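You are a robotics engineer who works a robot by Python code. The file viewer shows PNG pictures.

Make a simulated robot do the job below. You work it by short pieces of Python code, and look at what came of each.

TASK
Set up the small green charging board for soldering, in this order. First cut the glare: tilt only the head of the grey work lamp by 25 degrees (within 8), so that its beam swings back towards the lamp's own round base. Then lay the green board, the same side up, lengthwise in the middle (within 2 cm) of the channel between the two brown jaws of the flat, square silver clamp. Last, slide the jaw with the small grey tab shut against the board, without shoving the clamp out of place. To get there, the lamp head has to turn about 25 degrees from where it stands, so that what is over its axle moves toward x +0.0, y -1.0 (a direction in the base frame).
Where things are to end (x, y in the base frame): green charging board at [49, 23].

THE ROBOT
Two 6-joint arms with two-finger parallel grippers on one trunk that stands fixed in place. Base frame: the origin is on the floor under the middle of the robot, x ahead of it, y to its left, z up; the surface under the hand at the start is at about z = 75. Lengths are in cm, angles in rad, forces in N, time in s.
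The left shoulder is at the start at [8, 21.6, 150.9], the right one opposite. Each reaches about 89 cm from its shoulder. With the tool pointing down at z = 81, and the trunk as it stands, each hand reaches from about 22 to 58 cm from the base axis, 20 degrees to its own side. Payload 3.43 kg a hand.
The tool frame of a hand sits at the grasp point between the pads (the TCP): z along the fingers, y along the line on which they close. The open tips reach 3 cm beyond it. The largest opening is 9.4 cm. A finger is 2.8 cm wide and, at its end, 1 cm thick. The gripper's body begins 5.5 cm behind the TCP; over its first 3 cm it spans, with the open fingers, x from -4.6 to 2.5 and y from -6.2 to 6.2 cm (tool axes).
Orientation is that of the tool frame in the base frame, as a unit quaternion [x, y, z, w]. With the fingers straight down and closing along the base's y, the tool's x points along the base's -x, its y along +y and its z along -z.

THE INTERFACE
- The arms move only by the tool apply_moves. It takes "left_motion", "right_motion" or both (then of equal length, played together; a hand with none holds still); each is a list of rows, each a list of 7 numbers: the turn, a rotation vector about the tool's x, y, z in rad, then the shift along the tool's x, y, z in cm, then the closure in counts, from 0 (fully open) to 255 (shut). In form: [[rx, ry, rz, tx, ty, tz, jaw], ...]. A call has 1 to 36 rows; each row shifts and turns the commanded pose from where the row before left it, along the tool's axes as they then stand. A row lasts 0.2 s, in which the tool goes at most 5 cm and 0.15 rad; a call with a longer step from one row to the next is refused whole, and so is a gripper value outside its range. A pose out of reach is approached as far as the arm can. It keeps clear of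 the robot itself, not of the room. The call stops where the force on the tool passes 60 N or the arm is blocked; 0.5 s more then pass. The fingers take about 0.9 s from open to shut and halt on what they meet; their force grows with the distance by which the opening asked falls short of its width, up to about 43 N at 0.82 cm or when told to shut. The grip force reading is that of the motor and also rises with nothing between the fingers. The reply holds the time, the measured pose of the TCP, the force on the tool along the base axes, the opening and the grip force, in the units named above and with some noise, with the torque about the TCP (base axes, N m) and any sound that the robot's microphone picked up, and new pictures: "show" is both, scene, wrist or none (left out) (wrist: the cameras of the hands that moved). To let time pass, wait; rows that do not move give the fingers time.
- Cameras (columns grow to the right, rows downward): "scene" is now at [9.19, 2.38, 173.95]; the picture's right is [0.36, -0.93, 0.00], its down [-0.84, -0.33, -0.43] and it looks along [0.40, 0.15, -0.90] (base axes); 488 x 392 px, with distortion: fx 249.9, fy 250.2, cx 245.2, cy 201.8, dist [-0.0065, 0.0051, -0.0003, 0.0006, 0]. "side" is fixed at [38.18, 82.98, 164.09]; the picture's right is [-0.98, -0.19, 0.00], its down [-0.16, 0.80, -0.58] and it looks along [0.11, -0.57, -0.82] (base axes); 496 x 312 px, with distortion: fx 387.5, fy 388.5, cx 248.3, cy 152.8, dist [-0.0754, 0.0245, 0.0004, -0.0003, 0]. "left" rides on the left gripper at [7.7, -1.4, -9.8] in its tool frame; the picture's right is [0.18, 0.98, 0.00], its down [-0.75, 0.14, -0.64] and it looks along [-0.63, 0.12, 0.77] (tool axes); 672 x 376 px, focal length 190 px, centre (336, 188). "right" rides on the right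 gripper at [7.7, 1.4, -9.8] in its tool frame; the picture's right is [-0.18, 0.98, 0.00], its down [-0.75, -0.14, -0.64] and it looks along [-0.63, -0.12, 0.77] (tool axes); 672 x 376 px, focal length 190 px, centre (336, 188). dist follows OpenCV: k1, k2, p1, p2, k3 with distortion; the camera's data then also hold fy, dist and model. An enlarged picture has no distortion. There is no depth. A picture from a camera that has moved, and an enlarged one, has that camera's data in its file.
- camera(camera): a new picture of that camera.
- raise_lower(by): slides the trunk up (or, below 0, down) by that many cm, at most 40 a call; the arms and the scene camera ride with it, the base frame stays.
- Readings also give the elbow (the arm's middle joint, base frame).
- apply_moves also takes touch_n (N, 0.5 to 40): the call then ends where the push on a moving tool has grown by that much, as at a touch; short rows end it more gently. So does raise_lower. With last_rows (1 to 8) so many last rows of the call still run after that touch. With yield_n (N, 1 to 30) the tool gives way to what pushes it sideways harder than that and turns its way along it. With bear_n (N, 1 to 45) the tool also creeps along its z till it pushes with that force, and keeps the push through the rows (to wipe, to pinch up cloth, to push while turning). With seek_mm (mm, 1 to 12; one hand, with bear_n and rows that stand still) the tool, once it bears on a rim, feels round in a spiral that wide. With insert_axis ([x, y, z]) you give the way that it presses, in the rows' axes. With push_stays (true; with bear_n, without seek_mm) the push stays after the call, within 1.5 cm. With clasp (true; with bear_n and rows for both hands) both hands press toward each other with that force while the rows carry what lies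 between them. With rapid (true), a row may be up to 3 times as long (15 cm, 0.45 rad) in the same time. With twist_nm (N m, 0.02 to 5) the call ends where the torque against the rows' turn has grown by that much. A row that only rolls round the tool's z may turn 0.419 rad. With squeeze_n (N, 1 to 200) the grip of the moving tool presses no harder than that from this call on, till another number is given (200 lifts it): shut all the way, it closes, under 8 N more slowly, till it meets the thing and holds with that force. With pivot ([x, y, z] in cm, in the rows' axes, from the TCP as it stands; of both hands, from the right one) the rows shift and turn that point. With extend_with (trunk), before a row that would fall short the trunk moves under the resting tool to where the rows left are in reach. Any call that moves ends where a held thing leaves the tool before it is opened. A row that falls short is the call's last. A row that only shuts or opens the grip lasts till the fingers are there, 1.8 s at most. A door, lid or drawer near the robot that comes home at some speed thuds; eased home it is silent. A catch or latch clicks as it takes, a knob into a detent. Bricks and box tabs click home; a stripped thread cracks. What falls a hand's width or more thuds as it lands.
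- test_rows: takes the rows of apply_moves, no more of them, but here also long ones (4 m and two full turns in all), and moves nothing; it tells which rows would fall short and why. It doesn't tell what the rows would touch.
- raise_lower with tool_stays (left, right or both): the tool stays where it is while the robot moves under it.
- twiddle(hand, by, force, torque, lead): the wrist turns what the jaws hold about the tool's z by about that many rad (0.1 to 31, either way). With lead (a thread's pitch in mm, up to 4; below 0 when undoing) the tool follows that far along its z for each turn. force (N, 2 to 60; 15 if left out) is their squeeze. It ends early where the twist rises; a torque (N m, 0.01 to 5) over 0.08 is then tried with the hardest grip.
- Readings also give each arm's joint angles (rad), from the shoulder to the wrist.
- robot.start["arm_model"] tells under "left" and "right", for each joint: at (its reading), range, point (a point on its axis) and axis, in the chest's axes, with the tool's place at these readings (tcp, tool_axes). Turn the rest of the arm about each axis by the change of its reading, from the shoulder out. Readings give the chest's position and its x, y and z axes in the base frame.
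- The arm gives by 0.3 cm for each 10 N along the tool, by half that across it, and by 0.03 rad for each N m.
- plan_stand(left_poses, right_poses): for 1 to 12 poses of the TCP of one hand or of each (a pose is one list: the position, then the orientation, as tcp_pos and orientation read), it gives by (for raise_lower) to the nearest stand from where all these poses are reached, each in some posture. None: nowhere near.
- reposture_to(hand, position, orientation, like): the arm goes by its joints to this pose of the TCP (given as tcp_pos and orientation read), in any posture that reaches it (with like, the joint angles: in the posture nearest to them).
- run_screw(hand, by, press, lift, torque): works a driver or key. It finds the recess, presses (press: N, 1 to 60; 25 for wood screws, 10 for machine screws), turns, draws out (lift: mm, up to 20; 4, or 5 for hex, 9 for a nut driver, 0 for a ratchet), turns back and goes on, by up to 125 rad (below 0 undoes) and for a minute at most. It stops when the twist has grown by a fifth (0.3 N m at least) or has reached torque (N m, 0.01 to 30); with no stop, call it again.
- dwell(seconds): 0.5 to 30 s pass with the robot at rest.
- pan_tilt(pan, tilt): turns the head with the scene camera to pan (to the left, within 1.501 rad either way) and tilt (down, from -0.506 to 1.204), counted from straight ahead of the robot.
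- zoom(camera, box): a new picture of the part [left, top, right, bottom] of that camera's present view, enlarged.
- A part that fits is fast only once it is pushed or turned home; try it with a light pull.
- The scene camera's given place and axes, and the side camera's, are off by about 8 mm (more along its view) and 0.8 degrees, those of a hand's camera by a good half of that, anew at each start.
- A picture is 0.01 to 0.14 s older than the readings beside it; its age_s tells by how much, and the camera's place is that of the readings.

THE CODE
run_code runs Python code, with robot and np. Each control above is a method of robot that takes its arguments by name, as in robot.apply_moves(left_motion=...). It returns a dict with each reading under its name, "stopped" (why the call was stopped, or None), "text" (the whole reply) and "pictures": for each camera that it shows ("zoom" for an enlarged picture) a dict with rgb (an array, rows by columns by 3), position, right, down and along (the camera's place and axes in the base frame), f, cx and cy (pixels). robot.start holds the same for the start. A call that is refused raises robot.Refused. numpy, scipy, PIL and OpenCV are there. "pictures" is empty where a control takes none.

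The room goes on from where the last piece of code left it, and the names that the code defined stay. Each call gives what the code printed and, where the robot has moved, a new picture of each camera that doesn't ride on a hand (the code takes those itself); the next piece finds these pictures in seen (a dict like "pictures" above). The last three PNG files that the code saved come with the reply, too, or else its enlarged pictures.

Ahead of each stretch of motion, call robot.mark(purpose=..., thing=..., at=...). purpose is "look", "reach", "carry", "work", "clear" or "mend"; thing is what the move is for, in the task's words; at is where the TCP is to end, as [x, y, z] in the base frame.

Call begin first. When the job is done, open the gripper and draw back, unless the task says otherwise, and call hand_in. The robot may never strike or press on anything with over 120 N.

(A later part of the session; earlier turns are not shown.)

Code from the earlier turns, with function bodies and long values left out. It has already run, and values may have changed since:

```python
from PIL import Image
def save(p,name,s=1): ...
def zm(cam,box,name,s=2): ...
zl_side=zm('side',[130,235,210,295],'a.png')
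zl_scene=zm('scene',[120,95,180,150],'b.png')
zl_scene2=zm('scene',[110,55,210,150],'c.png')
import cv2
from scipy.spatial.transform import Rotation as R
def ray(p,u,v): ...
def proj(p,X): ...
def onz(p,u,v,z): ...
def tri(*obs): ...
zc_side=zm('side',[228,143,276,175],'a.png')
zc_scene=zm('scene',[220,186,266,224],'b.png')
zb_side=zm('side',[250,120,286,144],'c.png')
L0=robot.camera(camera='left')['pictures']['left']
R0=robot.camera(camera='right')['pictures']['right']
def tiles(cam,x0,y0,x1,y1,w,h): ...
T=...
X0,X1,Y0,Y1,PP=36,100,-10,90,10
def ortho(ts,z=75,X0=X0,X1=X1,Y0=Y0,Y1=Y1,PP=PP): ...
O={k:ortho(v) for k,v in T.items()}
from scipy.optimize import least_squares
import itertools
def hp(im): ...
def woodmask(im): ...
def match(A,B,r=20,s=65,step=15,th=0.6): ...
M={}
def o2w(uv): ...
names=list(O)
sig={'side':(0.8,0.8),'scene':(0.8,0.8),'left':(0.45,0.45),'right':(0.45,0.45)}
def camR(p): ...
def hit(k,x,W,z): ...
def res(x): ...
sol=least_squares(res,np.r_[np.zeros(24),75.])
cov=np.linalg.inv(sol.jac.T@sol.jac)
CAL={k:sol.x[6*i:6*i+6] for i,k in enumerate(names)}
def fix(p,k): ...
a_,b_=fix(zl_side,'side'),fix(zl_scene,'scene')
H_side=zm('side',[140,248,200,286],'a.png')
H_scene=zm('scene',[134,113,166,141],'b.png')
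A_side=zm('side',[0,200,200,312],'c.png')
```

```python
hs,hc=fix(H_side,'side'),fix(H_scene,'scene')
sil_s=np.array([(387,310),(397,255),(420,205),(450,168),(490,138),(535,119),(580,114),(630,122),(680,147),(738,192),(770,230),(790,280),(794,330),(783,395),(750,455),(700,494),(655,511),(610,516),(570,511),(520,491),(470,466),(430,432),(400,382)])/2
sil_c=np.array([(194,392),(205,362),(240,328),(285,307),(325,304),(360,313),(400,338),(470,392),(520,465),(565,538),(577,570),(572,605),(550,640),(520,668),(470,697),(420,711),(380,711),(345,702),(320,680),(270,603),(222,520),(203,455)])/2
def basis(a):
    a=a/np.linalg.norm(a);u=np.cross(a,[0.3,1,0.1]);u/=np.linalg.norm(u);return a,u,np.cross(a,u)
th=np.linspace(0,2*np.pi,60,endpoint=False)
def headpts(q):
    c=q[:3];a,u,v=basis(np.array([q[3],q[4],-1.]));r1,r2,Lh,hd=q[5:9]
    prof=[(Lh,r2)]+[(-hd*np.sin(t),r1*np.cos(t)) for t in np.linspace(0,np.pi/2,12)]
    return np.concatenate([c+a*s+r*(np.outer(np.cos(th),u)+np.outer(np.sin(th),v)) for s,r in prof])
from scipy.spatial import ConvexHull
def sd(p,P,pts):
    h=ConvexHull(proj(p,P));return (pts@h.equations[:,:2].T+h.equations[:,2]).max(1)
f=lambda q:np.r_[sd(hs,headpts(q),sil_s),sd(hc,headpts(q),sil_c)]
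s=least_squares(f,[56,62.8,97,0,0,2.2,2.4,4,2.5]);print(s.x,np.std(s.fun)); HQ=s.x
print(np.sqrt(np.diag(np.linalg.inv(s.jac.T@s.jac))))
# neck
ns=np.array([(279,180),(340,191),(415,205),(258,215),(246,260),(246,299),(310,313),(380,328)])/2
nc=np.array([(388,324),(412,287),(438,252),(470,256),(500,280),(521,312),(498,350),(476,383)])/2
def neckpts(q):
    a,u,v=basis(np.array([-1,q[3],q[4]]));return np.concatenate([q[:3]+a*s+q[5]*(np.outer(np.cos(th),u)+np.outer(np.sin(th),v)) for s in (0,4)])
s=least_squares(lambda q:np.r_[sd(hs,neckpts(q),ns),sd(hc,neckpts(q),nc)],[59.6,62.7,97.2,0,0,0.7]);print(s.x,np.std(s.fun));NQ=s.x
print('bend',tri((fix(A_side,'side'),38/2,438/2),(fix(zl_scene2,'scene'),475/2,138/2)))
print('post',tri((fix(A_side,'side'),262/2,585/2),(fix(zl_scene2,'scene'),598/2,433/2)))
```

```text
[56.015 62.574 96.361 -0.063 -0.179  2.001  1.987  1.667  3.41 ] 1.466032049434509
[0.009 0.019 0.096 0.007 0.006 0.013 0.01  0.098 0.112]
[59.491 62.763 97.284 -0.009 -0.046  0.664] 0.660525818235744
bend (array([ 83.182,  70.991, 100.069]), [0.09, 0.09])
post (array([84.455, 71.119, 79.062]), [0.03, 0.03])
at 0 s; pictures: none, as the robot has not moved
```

```python
def headpts2(q):
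    a,u,v=basis(np.array([q[2],q[3],-1.]));c=np.array([q[0],q[1],97.2])
    sb,rb,s1,r1,s2,r2,st=q[4:11]
    prof=[(sb,rb),(s1,r1)]+[(s2+(st-s2)*np.sin(t),r2*np.cos(t)) for t in np.linspace(0,np.pi/2,8)]
    return np.concatenate([c+a*s+r*(np.outer(np.cos(th),u)+np.outer(np.sin(th),v)) for s,r in prof])
f=lambda q:np.r_[sd(hs,headpts2(q),sil_s),sd(hc,headpts2(q),sil_c)]
s=least_squares(f,[56,62.7,0,-0.15,2.5,2,-0.5,2,-1.5,1.6,-2.5]);print(s.x,np.std(s.fun)); HQ=s.x
def overlay(p,P,name,sc=2,col=(255,0,0),r=1):
    im=cv2.resize(np.asarray(p['rgb']).astype(np.uint8),None,fx=sc,fy=sc,interpolation=cv2.INTER_CUBIC)
    for u,v in proj(p,P):
        if abs(u)<5000 and abs(v)<5000: cv2.circle(im,(int(round(u*sc)),int(round(v*sc))),r,col,-1)
    Image.fromarray(im).save(name)
overlay(hs,np.r_[headpts2(HQ),neckpts(NQ)],'a.png');overlay(hc,np.r_[headpts2(HQ),neckpts(NQ)],'b.png')
help(robot.test_rows);help(robot.apply_moves);help(robot.plan_stand)
```

```text
[56.081 62.721 -0.069 -0.178  2.525  1.986  0.034  1.98  -1.775  1.33
 -2.159] 1.010595772791551
Help on function call in module __main__:

call(**given)

Help on function call in module __main__:

call(**given)

Help on function call in module __main__:

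call(**given)
at 0 s; pictures: a.png, b.png
```

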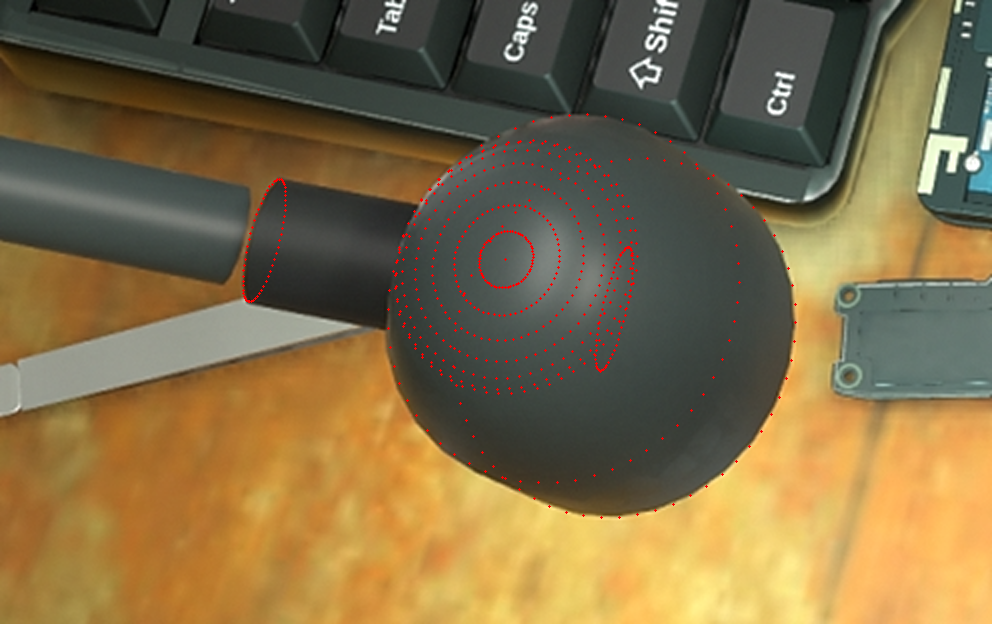

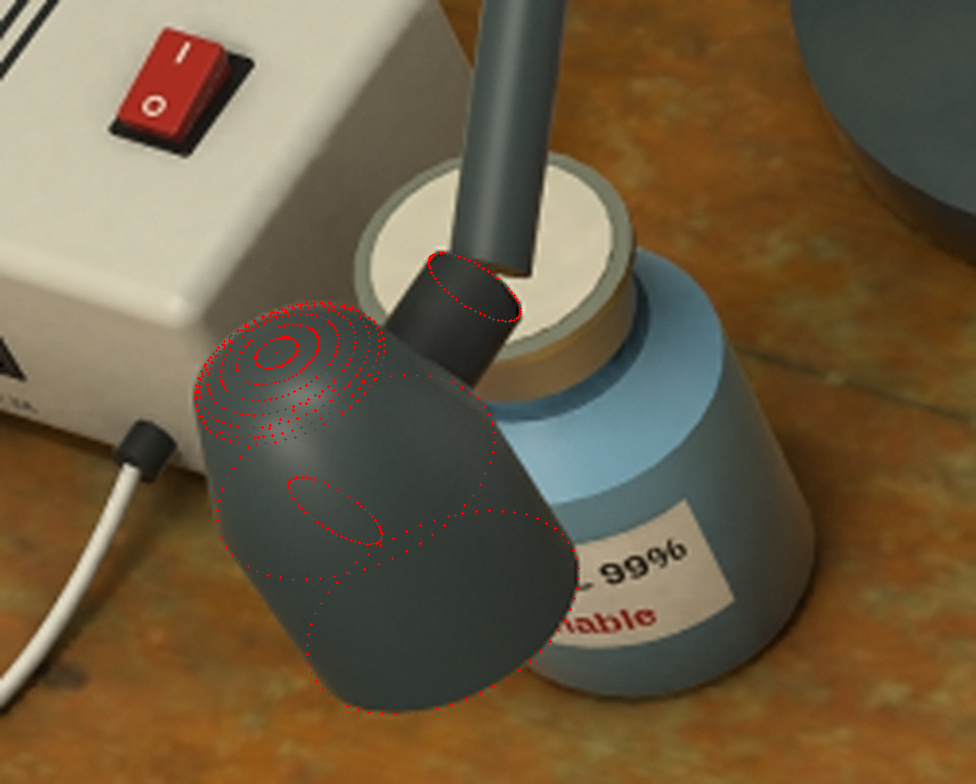

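```python
cs,cc,bs=fix(zc_side,'side'),fix(zc_scene,'scene'),fix(zb_side,'side')
pairs={'fix out -y':((438,78),(557,289)),'fix in -y':((536,122),(507,342)),'fix in +y':((327,419),(290,179)),'fix out +y':((225,374),(342,122)),
'mov in -y':((648,175),(447,406)),'mov out -y':((747,227),(394,461)),'mov out +y':((546,524),(178,296)),'mov in +y':((440,475),(232,238)),
'tab top c':((630,312),(291,340)),'rivet':((378,241),(424,227)),
'base far -y':((413,44),(600,284)),'base far +y':((161,386),(345,89)),'base near +y':((572,588),(136,312)),'base near -y':((812,232),(390,511))}
P={}
for k,(a,b) in pairs.items():
    P[k],e=tri((cs,a[0]/2,a[1]/2),(cc,b[0]/2,b[1]/2));print(k,P[k],e)
for k,(a,b) in {'c1':((287,282),(847,494)),'c2':((282,337),(810,488)),'c3':((633,358),(766,661)),'c4':((689,298),(801,699)),'c5':((688,331),(780,696)),'step':((411,279),(838,560)),'usb':((381,319),(804,531))}.items():
    P[k],e=tri((bs,a[0]/2,a[1]/2),(cc,b[0]/2,b[1]/2));print(k,P[k],e)
f1=zm('side',[125,20,195,76],'a.png')
f2=zm('right',[200,120,480,260],'b.png')
f3=zm('right',[490,230,630,370],'c.png')
```

```text
fix out -y [50.993 19.498 76.277] [0.0, 0.0]
fix in -y [49.476 20.031 76.32 ] [0.02, 0.02]
fix in +y [51.405 25.594 76.274] [0.0, 0.0]
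fix out +y [52.993 25.082 76.252] [0.03, 0.03]
mov in -y [47.726 20.662 76.317] [0.01, 0.01]
mov out -y [46.215 21.246 76.256] [0.03, 0.03]
mov out +y [48.094 26.752 76.286] [0.01, 0.01]
mov in +y [49.699 26.214 76.278] [0.02, 0.02]
tab top c [47.449 23.914 77.593] [0.03, 0.03]
rivet [51.284 22.556 76.398] [0.01, 0.01]
base far -y [51.516 18.757 76.002] [0.01, 0.01]
base far +y [53.84  25.345 76.078] [0.0, 0.0]
base near +y [47.589 27.508 75.952] [0.01, 0.01]
base near -y [45.296 20.969 75.966] [0.01, 0.01]
c1 [49.103 12.491 75.399] [0.03, 0.03]
c2 [49.011 13.243 75.335] [0.01, 0.01]
c3 [45.115 12.815 75.35 ] [0.04, 0.04]
c4 [44.608 11.877 75.374] [0.02, 0.02]
c5 [44.549 12.297 75.307] [0.02, 0.02]
step [47.715 12.178 75.362] [0.0, 0.0]
usb [47.942 13.012 75.634] [0.02, 0.02]
a.png 5.40 times; it has an f, cx and cy of its own (312, 496, 3) 2091.5 730.3 726.6
b.png 2.40 times; it has an f, cx and cy of its own (376, 672, 3) 456.1 326.4 183.2
c.png 2.69 times; it has an f, cx and cy of its own (376, 672, 3) 510.4 -230.4 -112.8
at 0 s; pictures: a.png, b.png, c.png
```

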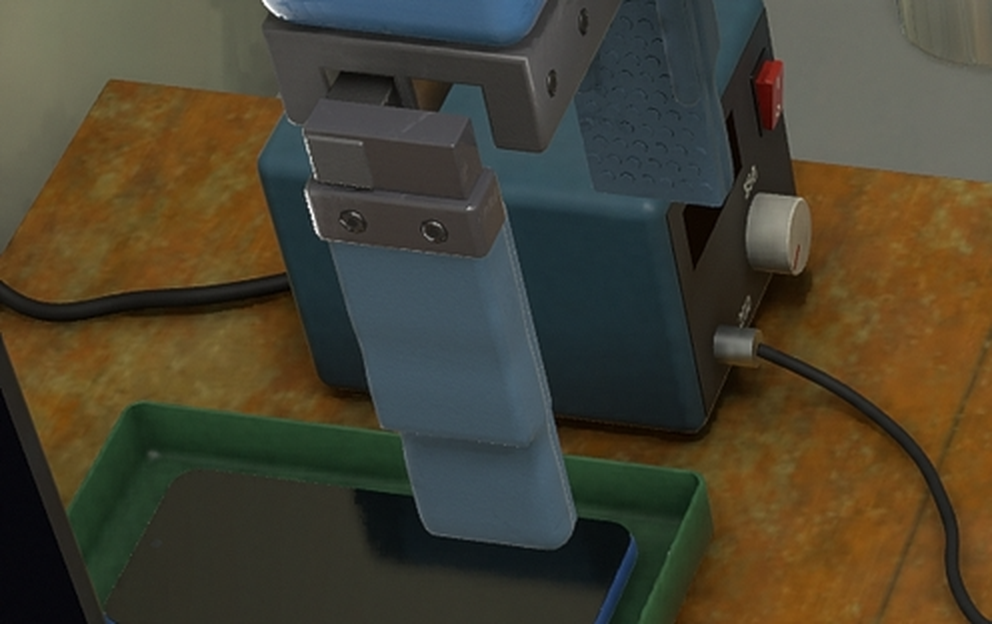

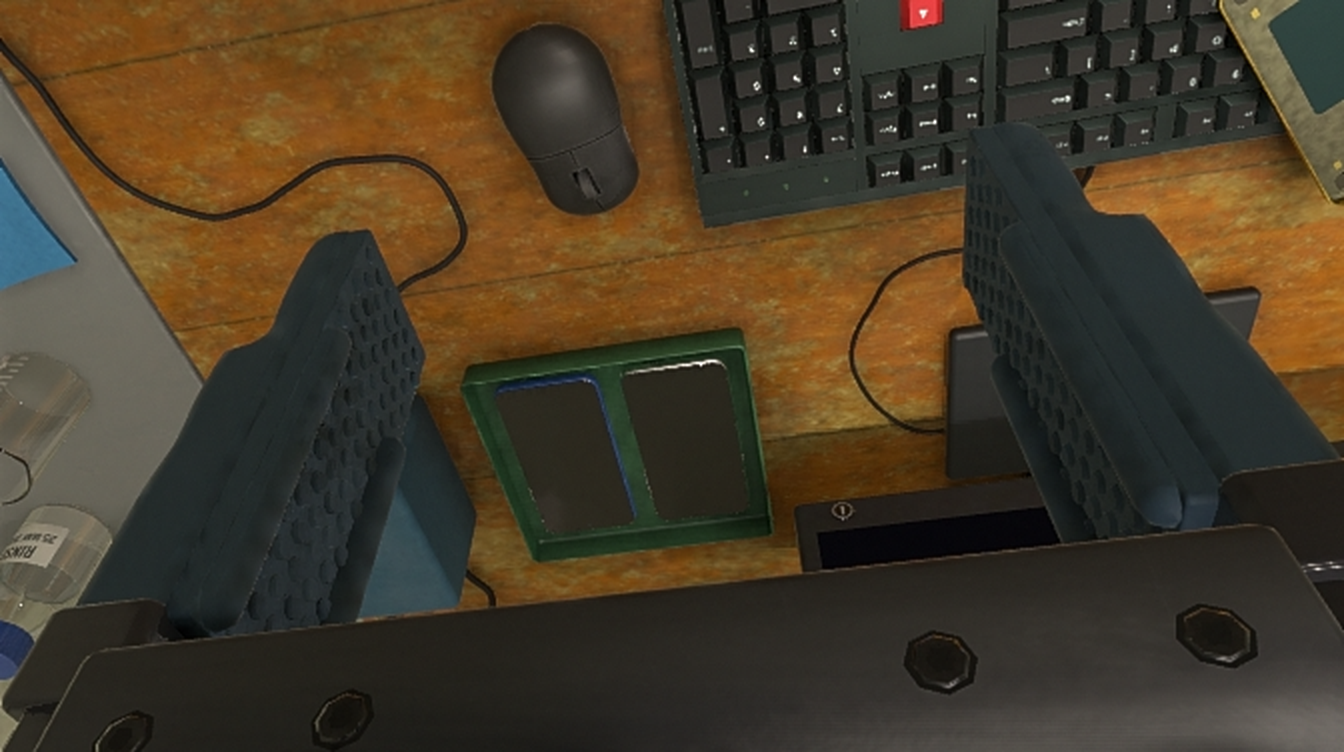

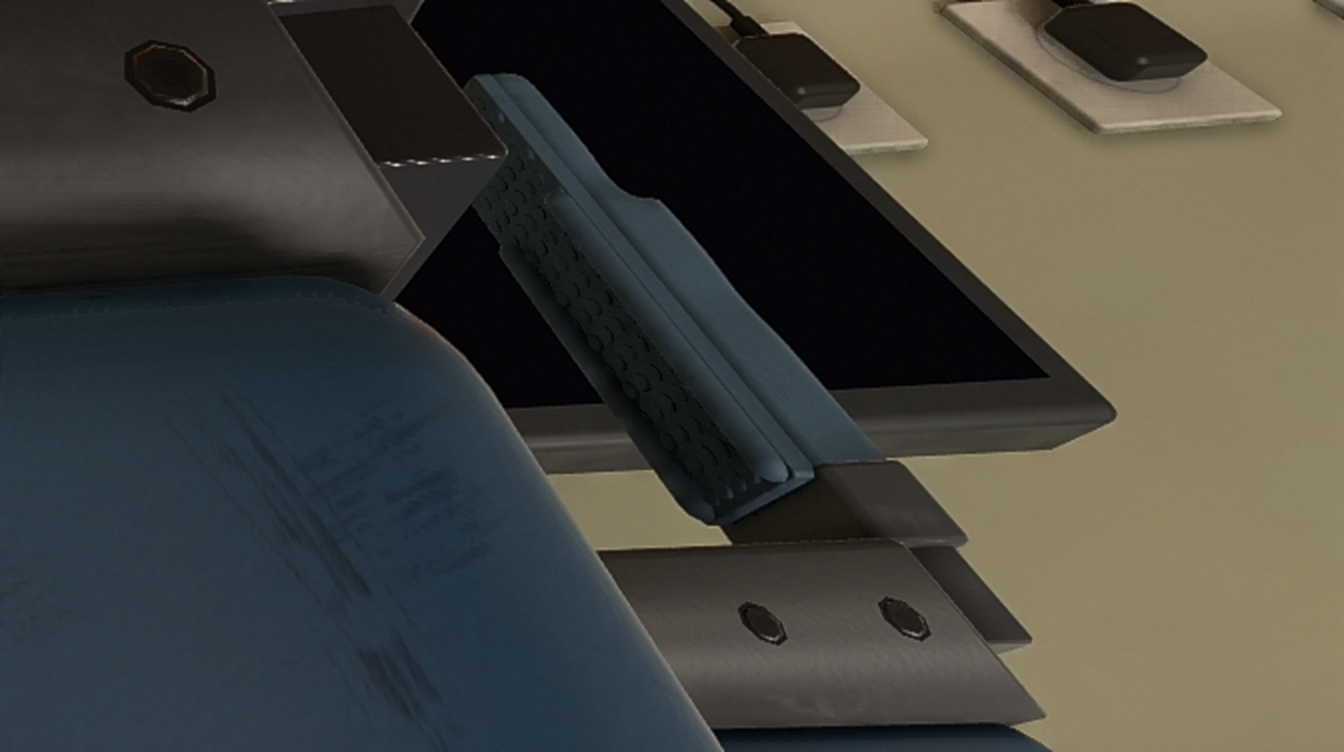

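```python
from scipy.spatial.transform import Slerp
from scipy.interpolate import CubicSpline
AM=robot.start['arm_model']
def fk(h,q,chest):
    m=AM[h];Rr=np.eye(3);t=np.zeros(3);pts=[]
    for i in range(7):
        ax=np.array(m['axis'][i]);pt=np.array(m['point'][i]);pts.append(Rr@pt+t+chest)
        Ri=R.from_rotvec(ax*(q[i]-m['at'][i])).as_matrix()
        t=t+Rr@(pt-Ri@pt);Rr=Rr@Ri
    return Rr@np.array(m['tcp'])+t+chest,R.from_matrix(Rr@np.array(m['tool_axes']).T),np.array(pts)
def ik(h,p,r,chest,q0):
    idx=[0,1,3,4,5,6];rg=np.array(AM[h]['range'])[idx]
    def f(x):
        q=np.zeros(7);q[idx]=x;pp,rr,_=fk(h,q,chest);return np.r_[pp-p,30*(rr*r.inv()).as_rotvec()]
    s=least_squares(f,np.clip(np.array(q0)[idx],rg[:,0]+1e-4,rg[:,1]-1e-4),bounds=(rg[:,0],rg[:,1]))
    q=np.zeros(7);q[idx]=s.x;return q,np.linalg.norm(s.fun)
DOWN=R.from_quat([0,1,0,0])
def Rx(d):return R.from_euler('x',d,degrees=True)
def Ry(d):return R.from_euler('y',d,degrees=True)
def Rz(d):return R.from_euler('z',d,degrees=True)
def rows_from(p0,r0,poses,jaws):
    rows=[];p,r=np.array(p0,float),r0
    if np.isscalar(jaws): jaws=[jaws]*len(poses)
    for (pn,rn),j in zip(poses,jaws):
        rows.append([*map(float,(r.inv()*rn).as_rotvec()),*map(float,r.inv().apply(np.array(pn)-p)),float(j)]);p,r=np.array(pn,float),rn
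    return rows
def ease(n):
    t=np.arange(1,n+1)/n;return 0.75*(3*t**2-2*t**3)+0.25*t
def bez(ctrl,s):
    c=[np.array(x,float) for x in ctrl]
    while len(c)>1:c=[a*(1-s)+b*s for a,b in zip(c[:-1],c[1:])]
    return c[0]
def path(ctrl,r0,r1,n):
    sl=Slerp([0,1],R.concatenate([r0,r1]));return [(bez(ctrl,s),sl(min(1,s))) for s in ease(n)]
def pose(o,h): return np.array(o[h+'_tcp_pos'],float),R.from_quat(o[h+'_orientation'])
def jaw(w): return float(np.clip(255*(1-w/9.4),0,255))
AX=np.array([56.05,62.72,97.15]);tilt0=-10
for phi in (35,45):
  Rg=Rx(tilt0)*Ry(-phi)*DOWN; zg=Rg.apply([0,0,1])
  G=AX+Rx(tilt0).apply([0,0,-1.2])-1.0*zg
  for dz in (8,12):
    ch=np.array([0.04,0.03,150.87-dz]);q=AM['left']['at']
    for nm,(p,r) in {'pre':(G-7*zg,Rg),'g':(G,Rg),'end':(AX+Rx(25).apply(G-AX),Rx(25)*Rg),'back':(AX+Rx(25).apply(G-AX-8*zg),Rx(25)*Rg)}.items():
        q,e=ik('left',p,r,ch,q);print(phi,dz,nm,p,q,round(e,3))
for dz in (22,24,26):
    ch=np.array([0.04,0.03,150.87-dz]);q=AM['right']['at']
    for nm,(p,r) in {'over':([47,12.6,83],Rz(6.5)*DOWN),'b':([47,12.6,78.3],Rz(6.5)*DOWN),'c_up':([49.6,23.1,83],Rz(70.6)*DOWN),'c':([49.6,23.1,79.3],Rz(70.6)*DOWN)}.items():
        q,e=ik('right',np.array(p),r,ch,q);print(dz,nm,q,round(e,3),fk('right',q,ch)[2][3])
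```

```text
35 8 pre [ 51.461  63.65  102.422] [ 0.957  0.593  0.     1.221  0.583 -1.557 -0.832] 0.0
35 8 g [55.476 62.654 96.775] [ 0.889  0.648  0.     0.947  0.582 -1.337 -0.897] 0.0
35 8 end [55.476 62.819 96.782] [ 0.801  0.459  0.     1.257  0.297 -1.125 -0.931] 0.0
35 8 back [ 50.888  61.122 103.112] [ 0.847  0.362  0.     1.61   0.299 -1.383 -0.896] 0.0
35 12 pre [ 51.461  63.65  102.422] [ 0.957  0.616  0.     1.308  0.585 -1.649 -0.772] 0.0
35 12 g [55.476 62.654 96.775] [ 0.889  0.644  0.     1.08   0.569 -1.445 -0.826] 0.0
35 12 end [55.476 62.819 96.782] [ 0.801  0.47   0.     1.365  0.283 -1.239 -0.895] 0.0
35 12 back [ 50.888  61.122 103.112] [ 0.847  0.399  0.     1.685  0.294 -1.49  -0.863] 0.0
45 8 pre [ 50.393  63.494 101.539] [ 1.01   0.5    0.     1.279  0.733 -1.448 -0.904] 0.0
45 8 g [55.343 62.634 96.665] [ 0.925  0.574  0.     1.002  0.741 -1.241 -0.98 ] 0.0
45 8 end [55.343 62.848 96.674] [ 0.852  0.412  0.     1.26   0.507 -1.01  -1.085] 0.0
45 8 back [ 49.686  61.383 102.138] [ 0.924  0.291  0.     1.614  0.499 -1.248 -1.03 ] 0.0
45 12 pre [ 50.393  63.494 101.539] [ 1.01   0.518  0.     1.375  0.727 -1.534 -0.828] 0.0
45 12 g [55.343 62.634 96.665] [ 0.925  0.567  0.     1.139  0.716 -1.338 -0.889] 0.0
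45 12 end [55.343 62.848 96.674] [ 0.852  0.417  0.     1.376  0.475 -1.118 -1.019] 0.0
45 12 back [ 49.686  61.383 102.138] [ 0.924  0.321  0.     1.699  0.484 -1.351 -0.974] 0.0
22 over [-0.719  0.487  0.     1.353  0.    -1.841  0.606] 0.0 [23.234 -8.211 98.601]
22 b [-0.719  0.475  0.     1.225  0.    -1.701  0.606] 0.0 [22.952 -8.457 98.354]
22 c_up [-0.821  0.831  0.     0.739  0.    -1.571 -0.412] 0.0 [ 27.954  -0.13  107.2  ]
22 c [-0.821  0.881  0.     0.524  0.    -1.405 -0.412] 0.0 [ 28.666   0.635 108.686]
24 over [-0.719  0.498  0.     1.399  0.    -1.897  0.606] 0.0 [23.481 -7.995 96.822]
24 b [-0.719  0.478  0.     1.284  0.    -1.762  0.606] 0.0 [23.017 -8.401 96.41 ]
24 c_up [-0.821  0.823  0.     0.818  0.    -1.641 -0.412] 0.0 [ 27.83   -0.263 104.957]
24 c [-0.821  0.846  0.     0.657  0.    -1.503 -0.412] 0.0 [ 28.174   0.107 105.644]
26 over [-0.719  0.512  0.     1.44   0.    -1.952  0.606] 0.0 [23.793 -7.722 95.111]
26 b [-0.719  0.484  0.     1.336  0.    -1.82   0.606] 0.0 [23.165 -8.272 94.539]
26 c_up [-0.821  0.822  0.     0.883  0.    -1.705 -0.412] 0.0 [ 27.811  -0.284 102.92 ]
26 c [-0.821  0.829  0.     0.752  0.    -1.582 -0.412] 0.0 [ 27.927  -0.159 103.147]
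at 0 s; pictures: none, as the robot has not moved
```

```python
phi=40
Rg=Rx(tilt0)*Ry(-phi)*DOWN; zg=Rg.apply([0,0,1]); G=AX+Rx(tilt0).apply([0,0,-1.2])-1.0*zg
pre=G-7*zg
def handpts(w=9.4):
    P=[(x,s*(w/2+y),z) for x in(-1.4,0,1.4) for s in(-1,1) for y in(0,1.0) for z in (3,1,-1,-3,-5.5)]
    P+=[(x,y,z) for x in(-4.6,-1,2.5) for y in(-6.2,-3,0,3,6.2) for z in(-5.5,-8.5,-14)]+[(9.5,y,-8.5) for y in(-3.5,0,3.5)]
    return np.array(P)
p0,r0=pose(robot.start,'left');p0=p0-[0,0,10]
pp=path([p0,[59,40,103],pre-5*zg,pre],r0,Rg,17)
q=AM['left']['at'];ch=np.array([0.04,0.03,140.87])
for p,r in pp:
    q,e=ik('left',p,r,ch,q);H=p+r.apply(handpts());print(p,q,round(e,2),round(np.linalg.norm(H-AX,axis=1).min()-2.5,1),fk('left',q,ch)[2][3])
rows=np.array(rows_from(p0,r0,pp,0));print(np.linalg.norm(rows[:,:3],axis=1).max(),np.linalg.norm(rows[:,3:6],axis=1).max())
```

```text
[ 67.594  22.749 102.415] [ 0.021  0.766  0.     1.094  0.004 -1.846 -0.019] 0.0 33.3 [ 35.803  22.165 117.367]
[ 66.586  24.786 102.5  ] [ 0.059  0.718  0.     1.186  0.013 -1.865 -0.051] 0.0 31.1 [ 34.603  23.149 116.061]
[ 65.232  27.544 102.632] [ 0.113  0.664  0.     1.29   0.027 -1.882 -0.097] 0.0 28.2 [ 33.084  24.427 114.635]
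[ 63.587  30.927 102.814] [ 0.184  0.609  0.     1.392  0.05  -1.893 -0.155] 0.0 24.6 [ 31.364  25.923 113.286]
[ 61.725  34.808 103.039] [ 0.271  0.559  0.     1.482  0.083 -1.896 -0.224] 0.0 20.5 [ 29.567  27.561 112.153]
[ 59.735  39.024 103.29 ] [ 0.371  0.521  0.     1.55   0.128 -1.889 -0.301] 0.0 16.1 [ 27.821  29.281 111.318]
[ 57.722  43.381 103.54 ] [ 0.479  0.497  0.     1.59   0.183 -1.873 -0.382] 0.0 11.7 [ 26.233  31.044 110.811]
[ 55.796  47.672 103.754] [ 0.588  0.488  0.     1.602  0.246 -1.85  -0.463] 0.0 7.6 [ 24.863  32.817 110.623]
[ 54.064  51.686 103.899] [ 0.69   0.492  0.     1.586  0.312 -1.82  -0.54 ] 0.0 4.1 [ 23.722  34.553 110.702]
[ 52.617  55.239 103.944] [ 0.779  0.505  0.     1.549  0.378 -1.785 -0.609] 0.0 2.1 [ 22.786  36.172 110.97 ]
[ 51.518  58.189 103.87 ] [ 0.851  0.522  0.     1.501  0.439 -1.746 -0.669] 0.0 2.1 [ 22.032  37.579 111.328]
[ 50.792  60.455 103.673] [ 0.905  0.538  0.     1.449  0.495 -1.706 -0.718] 0.0 2.8 [ 21.44   38.692 111.677]
[ 50.424  62.032 103.369] [ 0.943  0.55   0.     1.401  0.543 -1.665 -0.758] 0.0 3.5 [ 20.996  39.468 111.942]
[ 50.355  62.985 102.992] [ 0.966  0.556  0.     1.362  0.584 -1.627 -0.788] 0.0 4.0 [ 20.683  39.917 112.085]
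[ 50.491  63.445 102.596] [ 0.978  0.558  0.     1.334  0.617 -1.593 -0.808] 0.0 4.1 [ 20.479  40.101 112.113]
[ 50.715  63.584 102.245] [ 0.983  0.556  0.     1.315  0.64  -1.567 -0.822] 0.0 3.9 [ 20.358  40.116 112.07 ]
[ 50.908  63.576 102.003] [ 0.984  0.553  0.     1.305  0.655 -1.55  -0.829] 0.0 3.8 [ 20.296  40.069 112.014]
0.05807933292335712 4.806893045719616
at 0 s; pictures: none, as the robot has not moved
```

```python
robot.mark(purpose='reach',thing='head of the grey work lamp',at=[float(v) for v in G])
o=robot.raise_lower(by=-10);print(o['text'])
p0,r0=pose(o,'left')
pp=path([p0,[58,40,103],pre-8*zg,pre],r0,Rg,18)
rows=rows_from(p0,r0,pp,0)
t=robot.test_rows(left_motion=rows);print(t['text'])
ROWS=rows
```

```text
t: 1.8
left_tcp_pos: [68.34, 21.53, 102.49]
left_orientation: [0.0, 1.0, 0.0, 0.0]
left_contact_force: [-0.2, 0.8, -0.6]
left_moment: [0.01, -0.01, -0.03]
left_opening: 9.4
left_grasp_force: 0.2
left_joint angles: [0.0, 0.801, 0.0, 1.031, 0.0, -1.833, 0.0]
left_elbow: [36.48, 21.58, 118.15]
right_tcp_pos: [52.54, 8.78, 102.32]
right_orientation: [0.0, 1.0, 0.0, 0.001]
right_contact_force: [-0.2, 0.3, 0.9]
right_moment: [0.0, 0.04, -0.02]
right_opening: 9.37
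right_grasp_force: 0.0
right_joint angles: [-0.597, 0.595, 0.0, 1.41, 0.0, -2.007, 0.597]
right_elbow: [27.43, -8.27, 112.62]
trunk travel left (down, up): [-74.0, 10.0]
chest position: [0.01, 0.06, 140.7]
chest axes: [[1.0, 0.0, -0.0001], [0.0, 1.0, -0.0001], [0.0001, 0.0001, 1.0]]
head pan, tilt: [0.368, 1.126]
every row is in reach
at 2 s; pictures: scene, side
```

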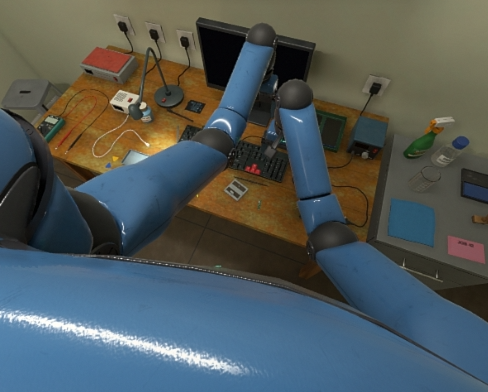

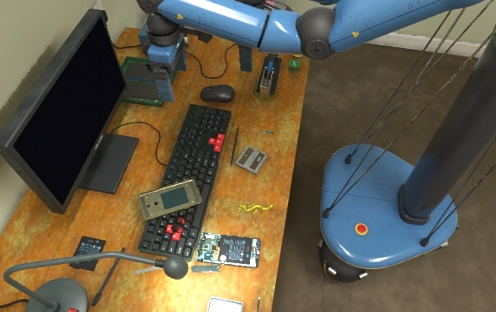

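```python
C1=robot.camera(camera='scene')['pictures']['scene'];u,v=proj(fix(C1,'scene'),AX)[0]
H_scene1=robot.zoom(camera='scene',box=[int(u-20),int(v-16),int(u+20),int(v+16)])['pictures']['zoom']
o=robot.apply_moves(left_motion=ROWS,show='wrist');print(o['text']);print(pre,Rg.as_quat())
L1=o['pictures']['left']
overlay(fix(L1,'left'),np.r_[headpts2(HQ),neckpts(NQ)][::3],'a.png')
u,v=proj(fix(L1,'left'),AX)[0]
L1z=robot.zoom(camera='left',box=[int(u-72),int(v-40),int(u+72),int(v+40)])['pictures']['zoom']
overlay(fix(L1z,'left'),np.r_[headpts2(HQ),neckpts(NQ)],'b.png')
```

```text
t: 5.8
left_tcp_pos: [50.73, 63.78, 101.86]
left_orientation: [-0.032, 0.936, -0.082, 0.341]
left_contact_force: [0.0, 0.1, -0.6]
left_moment: [-0.01, 0.02, -0.02]
left_opening: 9.4
left_grasp_force: 0.0
left_joint angles: [0.986, 0.553, 0.0, 1.304, 0.654, -1.55, -0.827]
left_elbow: [20.27, 40.15, 112.11]
right_tcp_pos: [52.5, 8.65, 102.43]
right_orientation: [0.0, 1.0, 0.0, 0.001]
right_contact_force: [-0.6, -0.1, 0.0]
right_moment: [-0.03, 0.03, -0.02]
right_opening: 9.37
right_grasp_force: 0.1
right_joint angles: [-0.597, 0.595, 0.0, 1.41, 0.0, -2.005, 0.597]
right_elbow: [27.17, -8.34, 113.07]
left joints allow a turn about the tool's z of: [2.094, -3.84]
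trunk travel left (down, up): [-74.0, 10.0]
chest position: [0.02, 0.07, 140.7]
chest axes: [[1.0, 0.0, -0.0002], [0.0, 1.0, -0.0002], [0.0002, 0.0002, 1.0]]
head pan, tilt: [0.368, 1.126]
[ 50.908  63.576 102.003] [-0.03   0.936 -0.082  0.341]
at 6 s; pictures: scene, side, a.png, b.png
```

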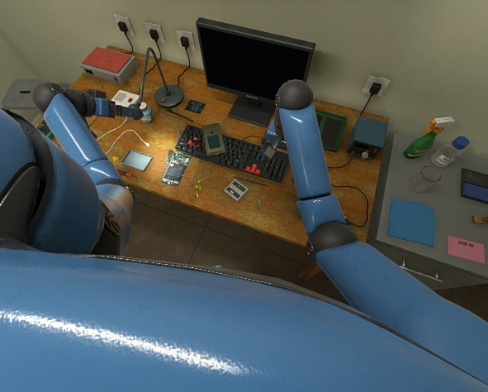

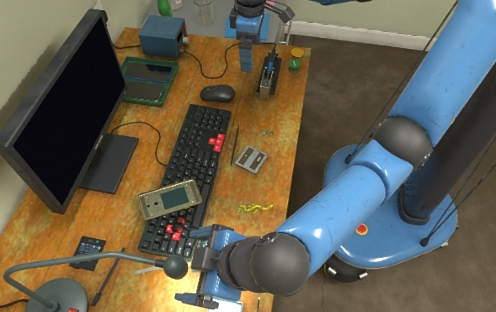

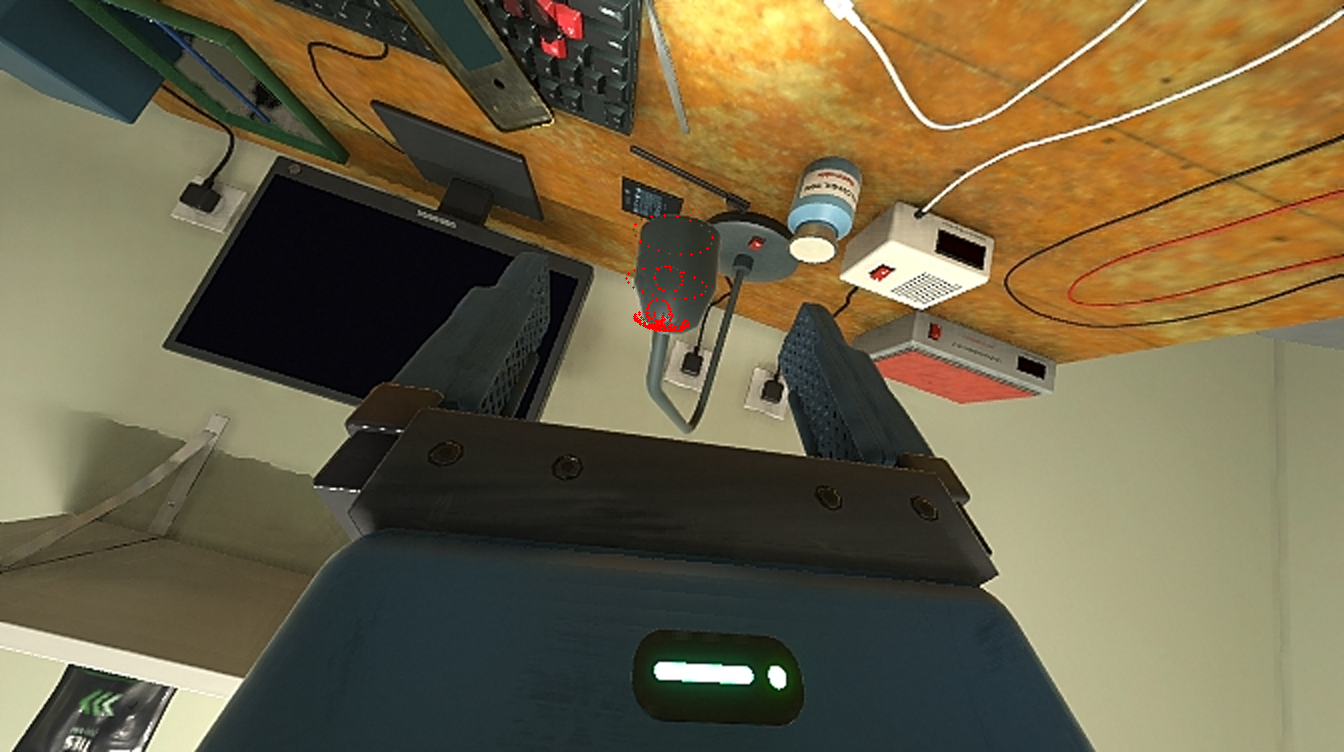

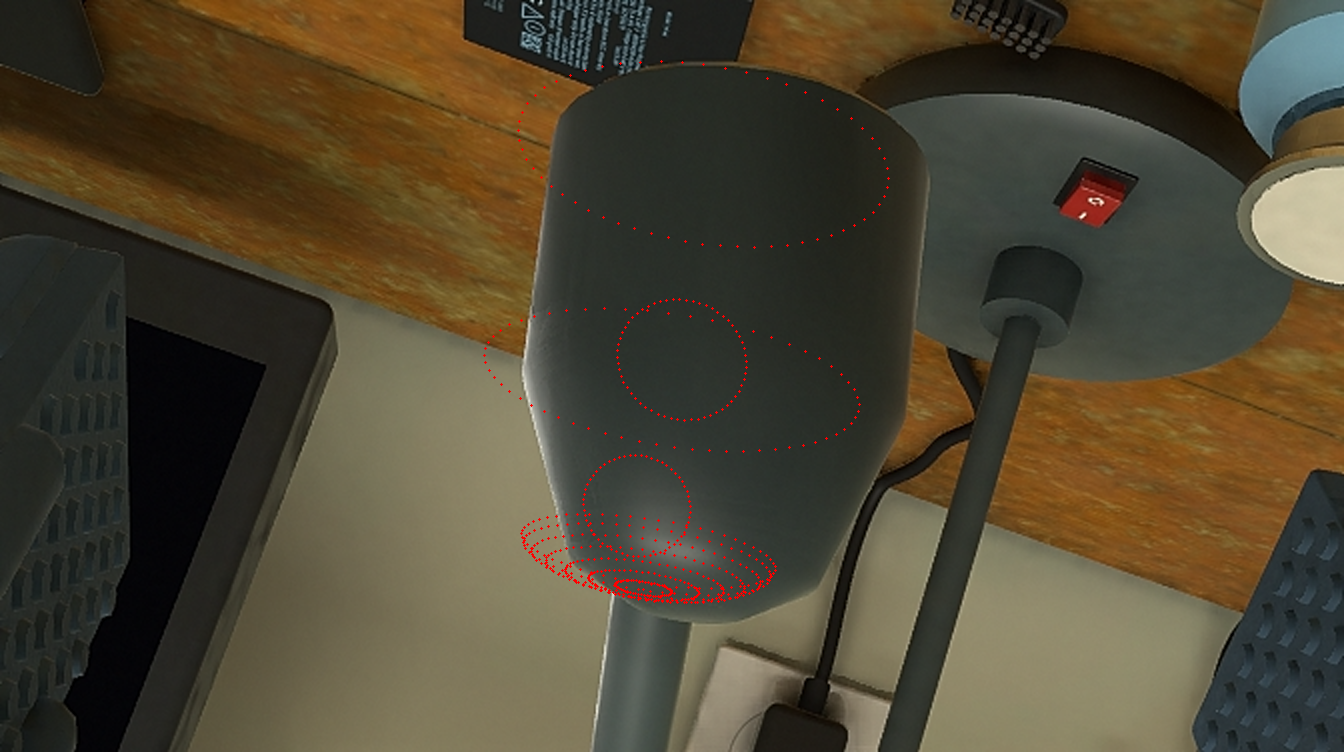

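```python
pL,rL=pose(o,'left')
print('cam in tool',rL.inv().apply(L1['position']-pL), 'start',DOWN.inv().apply(L0['position']-robot.start['left_tcp_pos']))
print('fk',fk('left',o['left_joint angles'],np.array(o['chest position']))[0])
ps=[]
for i in range(6):
    c=robot.camera(camera='left');ps.append(c['pictures']['left']['position'])
print(c['text'],np.array(ps),L1['position'],L1z['position'])
FL1=zm('left',[236,110,308,180],'a.png');FL2=zm('left',[366,135,438,205],'b.png')
```

```text
cam in tool [ 7.609 -1.494 -9.886] start [ 7.59 -1.39 -9.84]
fk [ 50.781  63.686 101.773]
taken [[ 38.55  62.73 104.76]
 [ 38.55  62.73 104.76]
 [ 38.55  62.73 104.76]
 [ 38.55  62.73 104.76]
 [ 38.55  62.73 104.76]
 [ 38.55  62.73 104.76]] [ 38.55  62.73 104.76] [ 38.55  62.73 104.76]
a.png 5.37 times; it has an f, cx and cy of its own (376, 672, 3) 1020.8 679.8 419.0
b.png 5.37 times; it has an f, cx and cy of its own (376, 672, 3) 1020.8 -18.5 284.7
at 6 s; pictures: a.png, b.png
```

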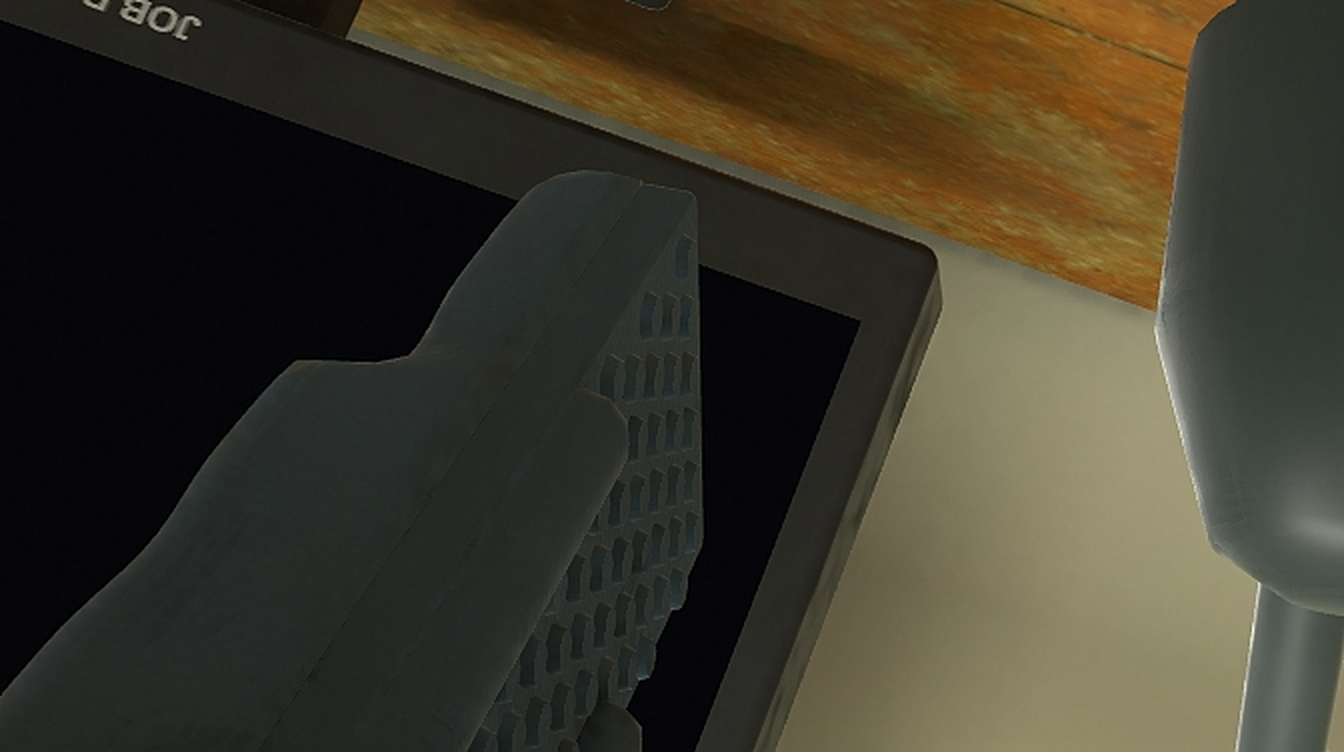

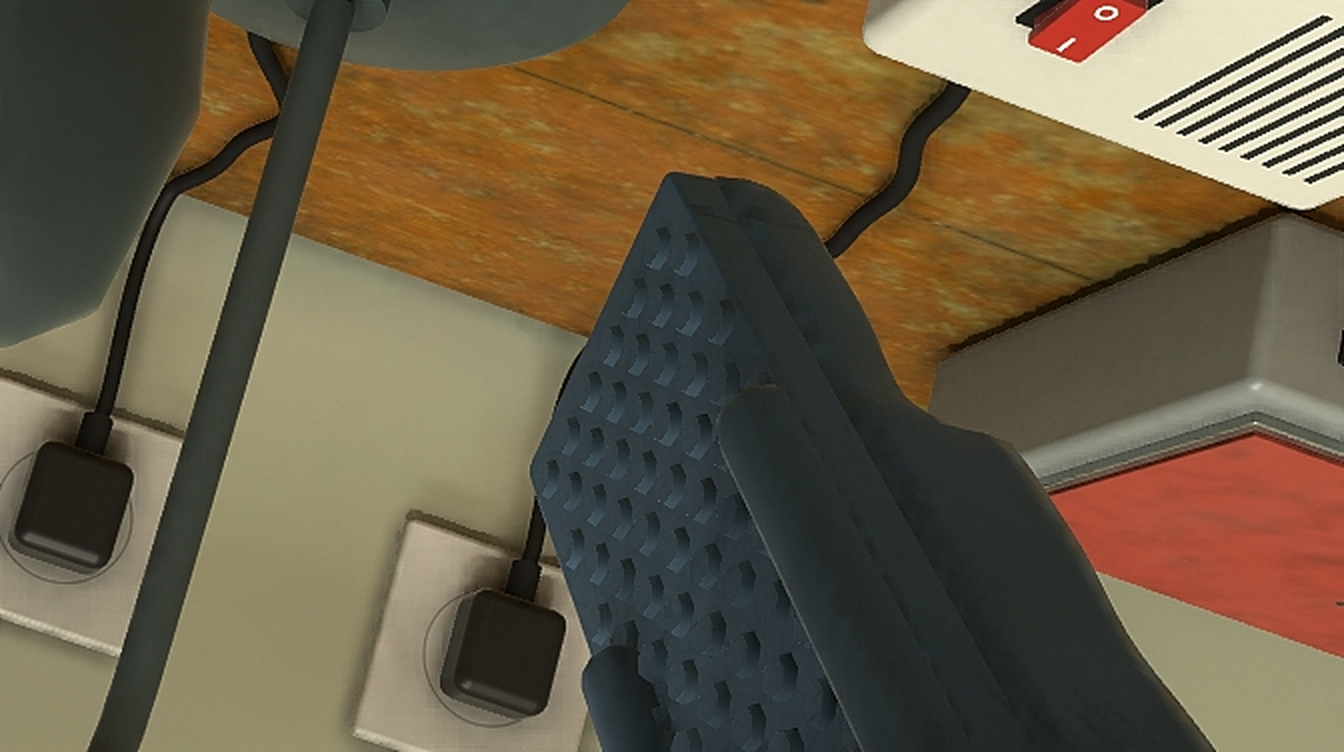

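```python
CAMT={'left':np.array([7.68,-1.44,-9.83]),'right':np.array([7.68,1.44,-9.83])}
CR={'left':DOWN.inv().as_matrix()@camR(L0),'right':R.from_quat(robot.start['right_orientation']).inv().as_matrix()@camR(R0)}
def tpose(p,h):
    r=R.from_matrix(camR(p)@np.linalg.inv(CR[h]));return p['position']-r.apply(CAMT[h]),r
def intool(p,h):
    pt,rt=tpose(p,h);q=fix(p,h);q['position']=rt.inv().apply(q['position']-pt)
    for k in('right','down','along'):q[k]=rt.inv().apply(q[k])
    return q
print(tpose(L1,'left')[0],tpose(L0,'left')[0],tpose(R0,'right')[0])
for p,uv in ((FL1,(697,192)),(FL2,(668,171)),(FL1,(703,545)),(FL2,(530,470))):
    print(onz(intool(p,'left'),uv[0]/2,uv[1]/2,3.0))
sil_l=np.array([(559,118),(548,200),(535,295),(523,375),(545,470),(570,560),(612,596),(705,623),(760,613),(815,590),(860,503),(905,413),(917,300),(929,180),(915,138),(870,103),(790,72),(715,61),(640,68),(590,88)])/2
lz=fix(L1z,'left')
def f(q):
    sh=q[11:14];return np.r_[sd(hs,headpts2(q),sil_s),sd(hc,headpts2(q),sil_c),sd(lz,headpts2(q)+sh,sil_l),sh/0.3]
s=least_squares(f,np.r_[HQ,0,0,0]);print(s.x,np.std(s.fun));HQ2=s.x
print('lamp switch',onz(lz,1098/2,200/2,78),tri((lz,1098/2,200/2),(fix(zl_scene,'scene'),772/2,294/2)),tri((fix(A_side,'side'),363/2,610/2),(fix(zl_scene,'scene'),772/2,294/2)))
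```

```text
[ 50.749  63.736 101.955] [ 68.3   21.56 112.38] [ 52.37    8.7   112.475]
[ 1.432 -4.753  3.   ]
[1.405 4.819 3.   ]
[-1.329 -4.76   3.   ]
[-1.326  4.824  3.   ]
[56.075 62.73  -0.067 -0.184  2.541  1.981  0.012  1.978 -1.514  1.416
 -2.313 -0.293  0.426  0.048] 0.9589671879353578
lamp switch [79.365 71.567 78.   ] (array([80.844, 71.84 , 76.95 ]), [0.08, 0.08]) (array([80.116, 71.098, 77.854]), [0.01, 0.01])
at 6 s; pictures: none, as the robot has not moved
```

```python
AX=np.array([55.87,63.12,97.2]);tilt0=-10.3
Rg=Rx(tilt0)*Ry(-phi)*DOWN; zg=Rg.apply([0,0,1]); G=AX+Rx(tilt0).apply([0,0,-1.2])-1.3*zg
p0,r0=tpose(L1,'left')
pp=path([p0,G],r0,Rg,6)
rows=rows_from(p0,r0,pp,[jaw(w) for w in (8.8,8,7.2,6.4,5.7,5.2)])+[[0,0,0,0,0,0,255]]
robot.mark(purpose='reach',thing='head of the grey work lamp',at=[float(v) for v in G])
o=robot.apply_moves(left_motion=rows,squeeze_n=15,show='wrist')
def brief(o,h): print('\n'.join(l for l in o['text'].split('\n') if not l.startswith(('right_' if h=='left' else 'left_','chest','head','trunk'))),o['stopped'])
brief(o,'left');L2=o['pictures']['left'];print(G,tpose(L2,'left')[0]);save(L2,'a.png',2)
A2=zm('side',[0,200,200,312],'c.png')
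```

```text
t: 10.3
left_tcp_pos: [54.9, 63.06, 96.91]
left_orientation: [-0.03, 0.936, -0.086, 0.341]
left_contact_force: [0.3, 0.0, -0.7]
left_moment: [0.01, -0.01, 0.0]
left_opening: 4.13
left_grasp_force: 11.6
left_joint angles: [0.918, 0.611, 0.0, 1.052, 0.656, -1.361, -0.895]
left_elbow: [22.16, 40.55, 113.48]
left joints allow a turn about the tool's z of: [2.094, -3.84] None
[55.034 63.083 96.999] [54.974 63.032 97.039]
c.png 2.37 times; it has an f, cx and cy of its own (312, 496, 3) 918.4 610.7 -81.2
at 10 s; pictures: scene, side, a.png, c.png
```

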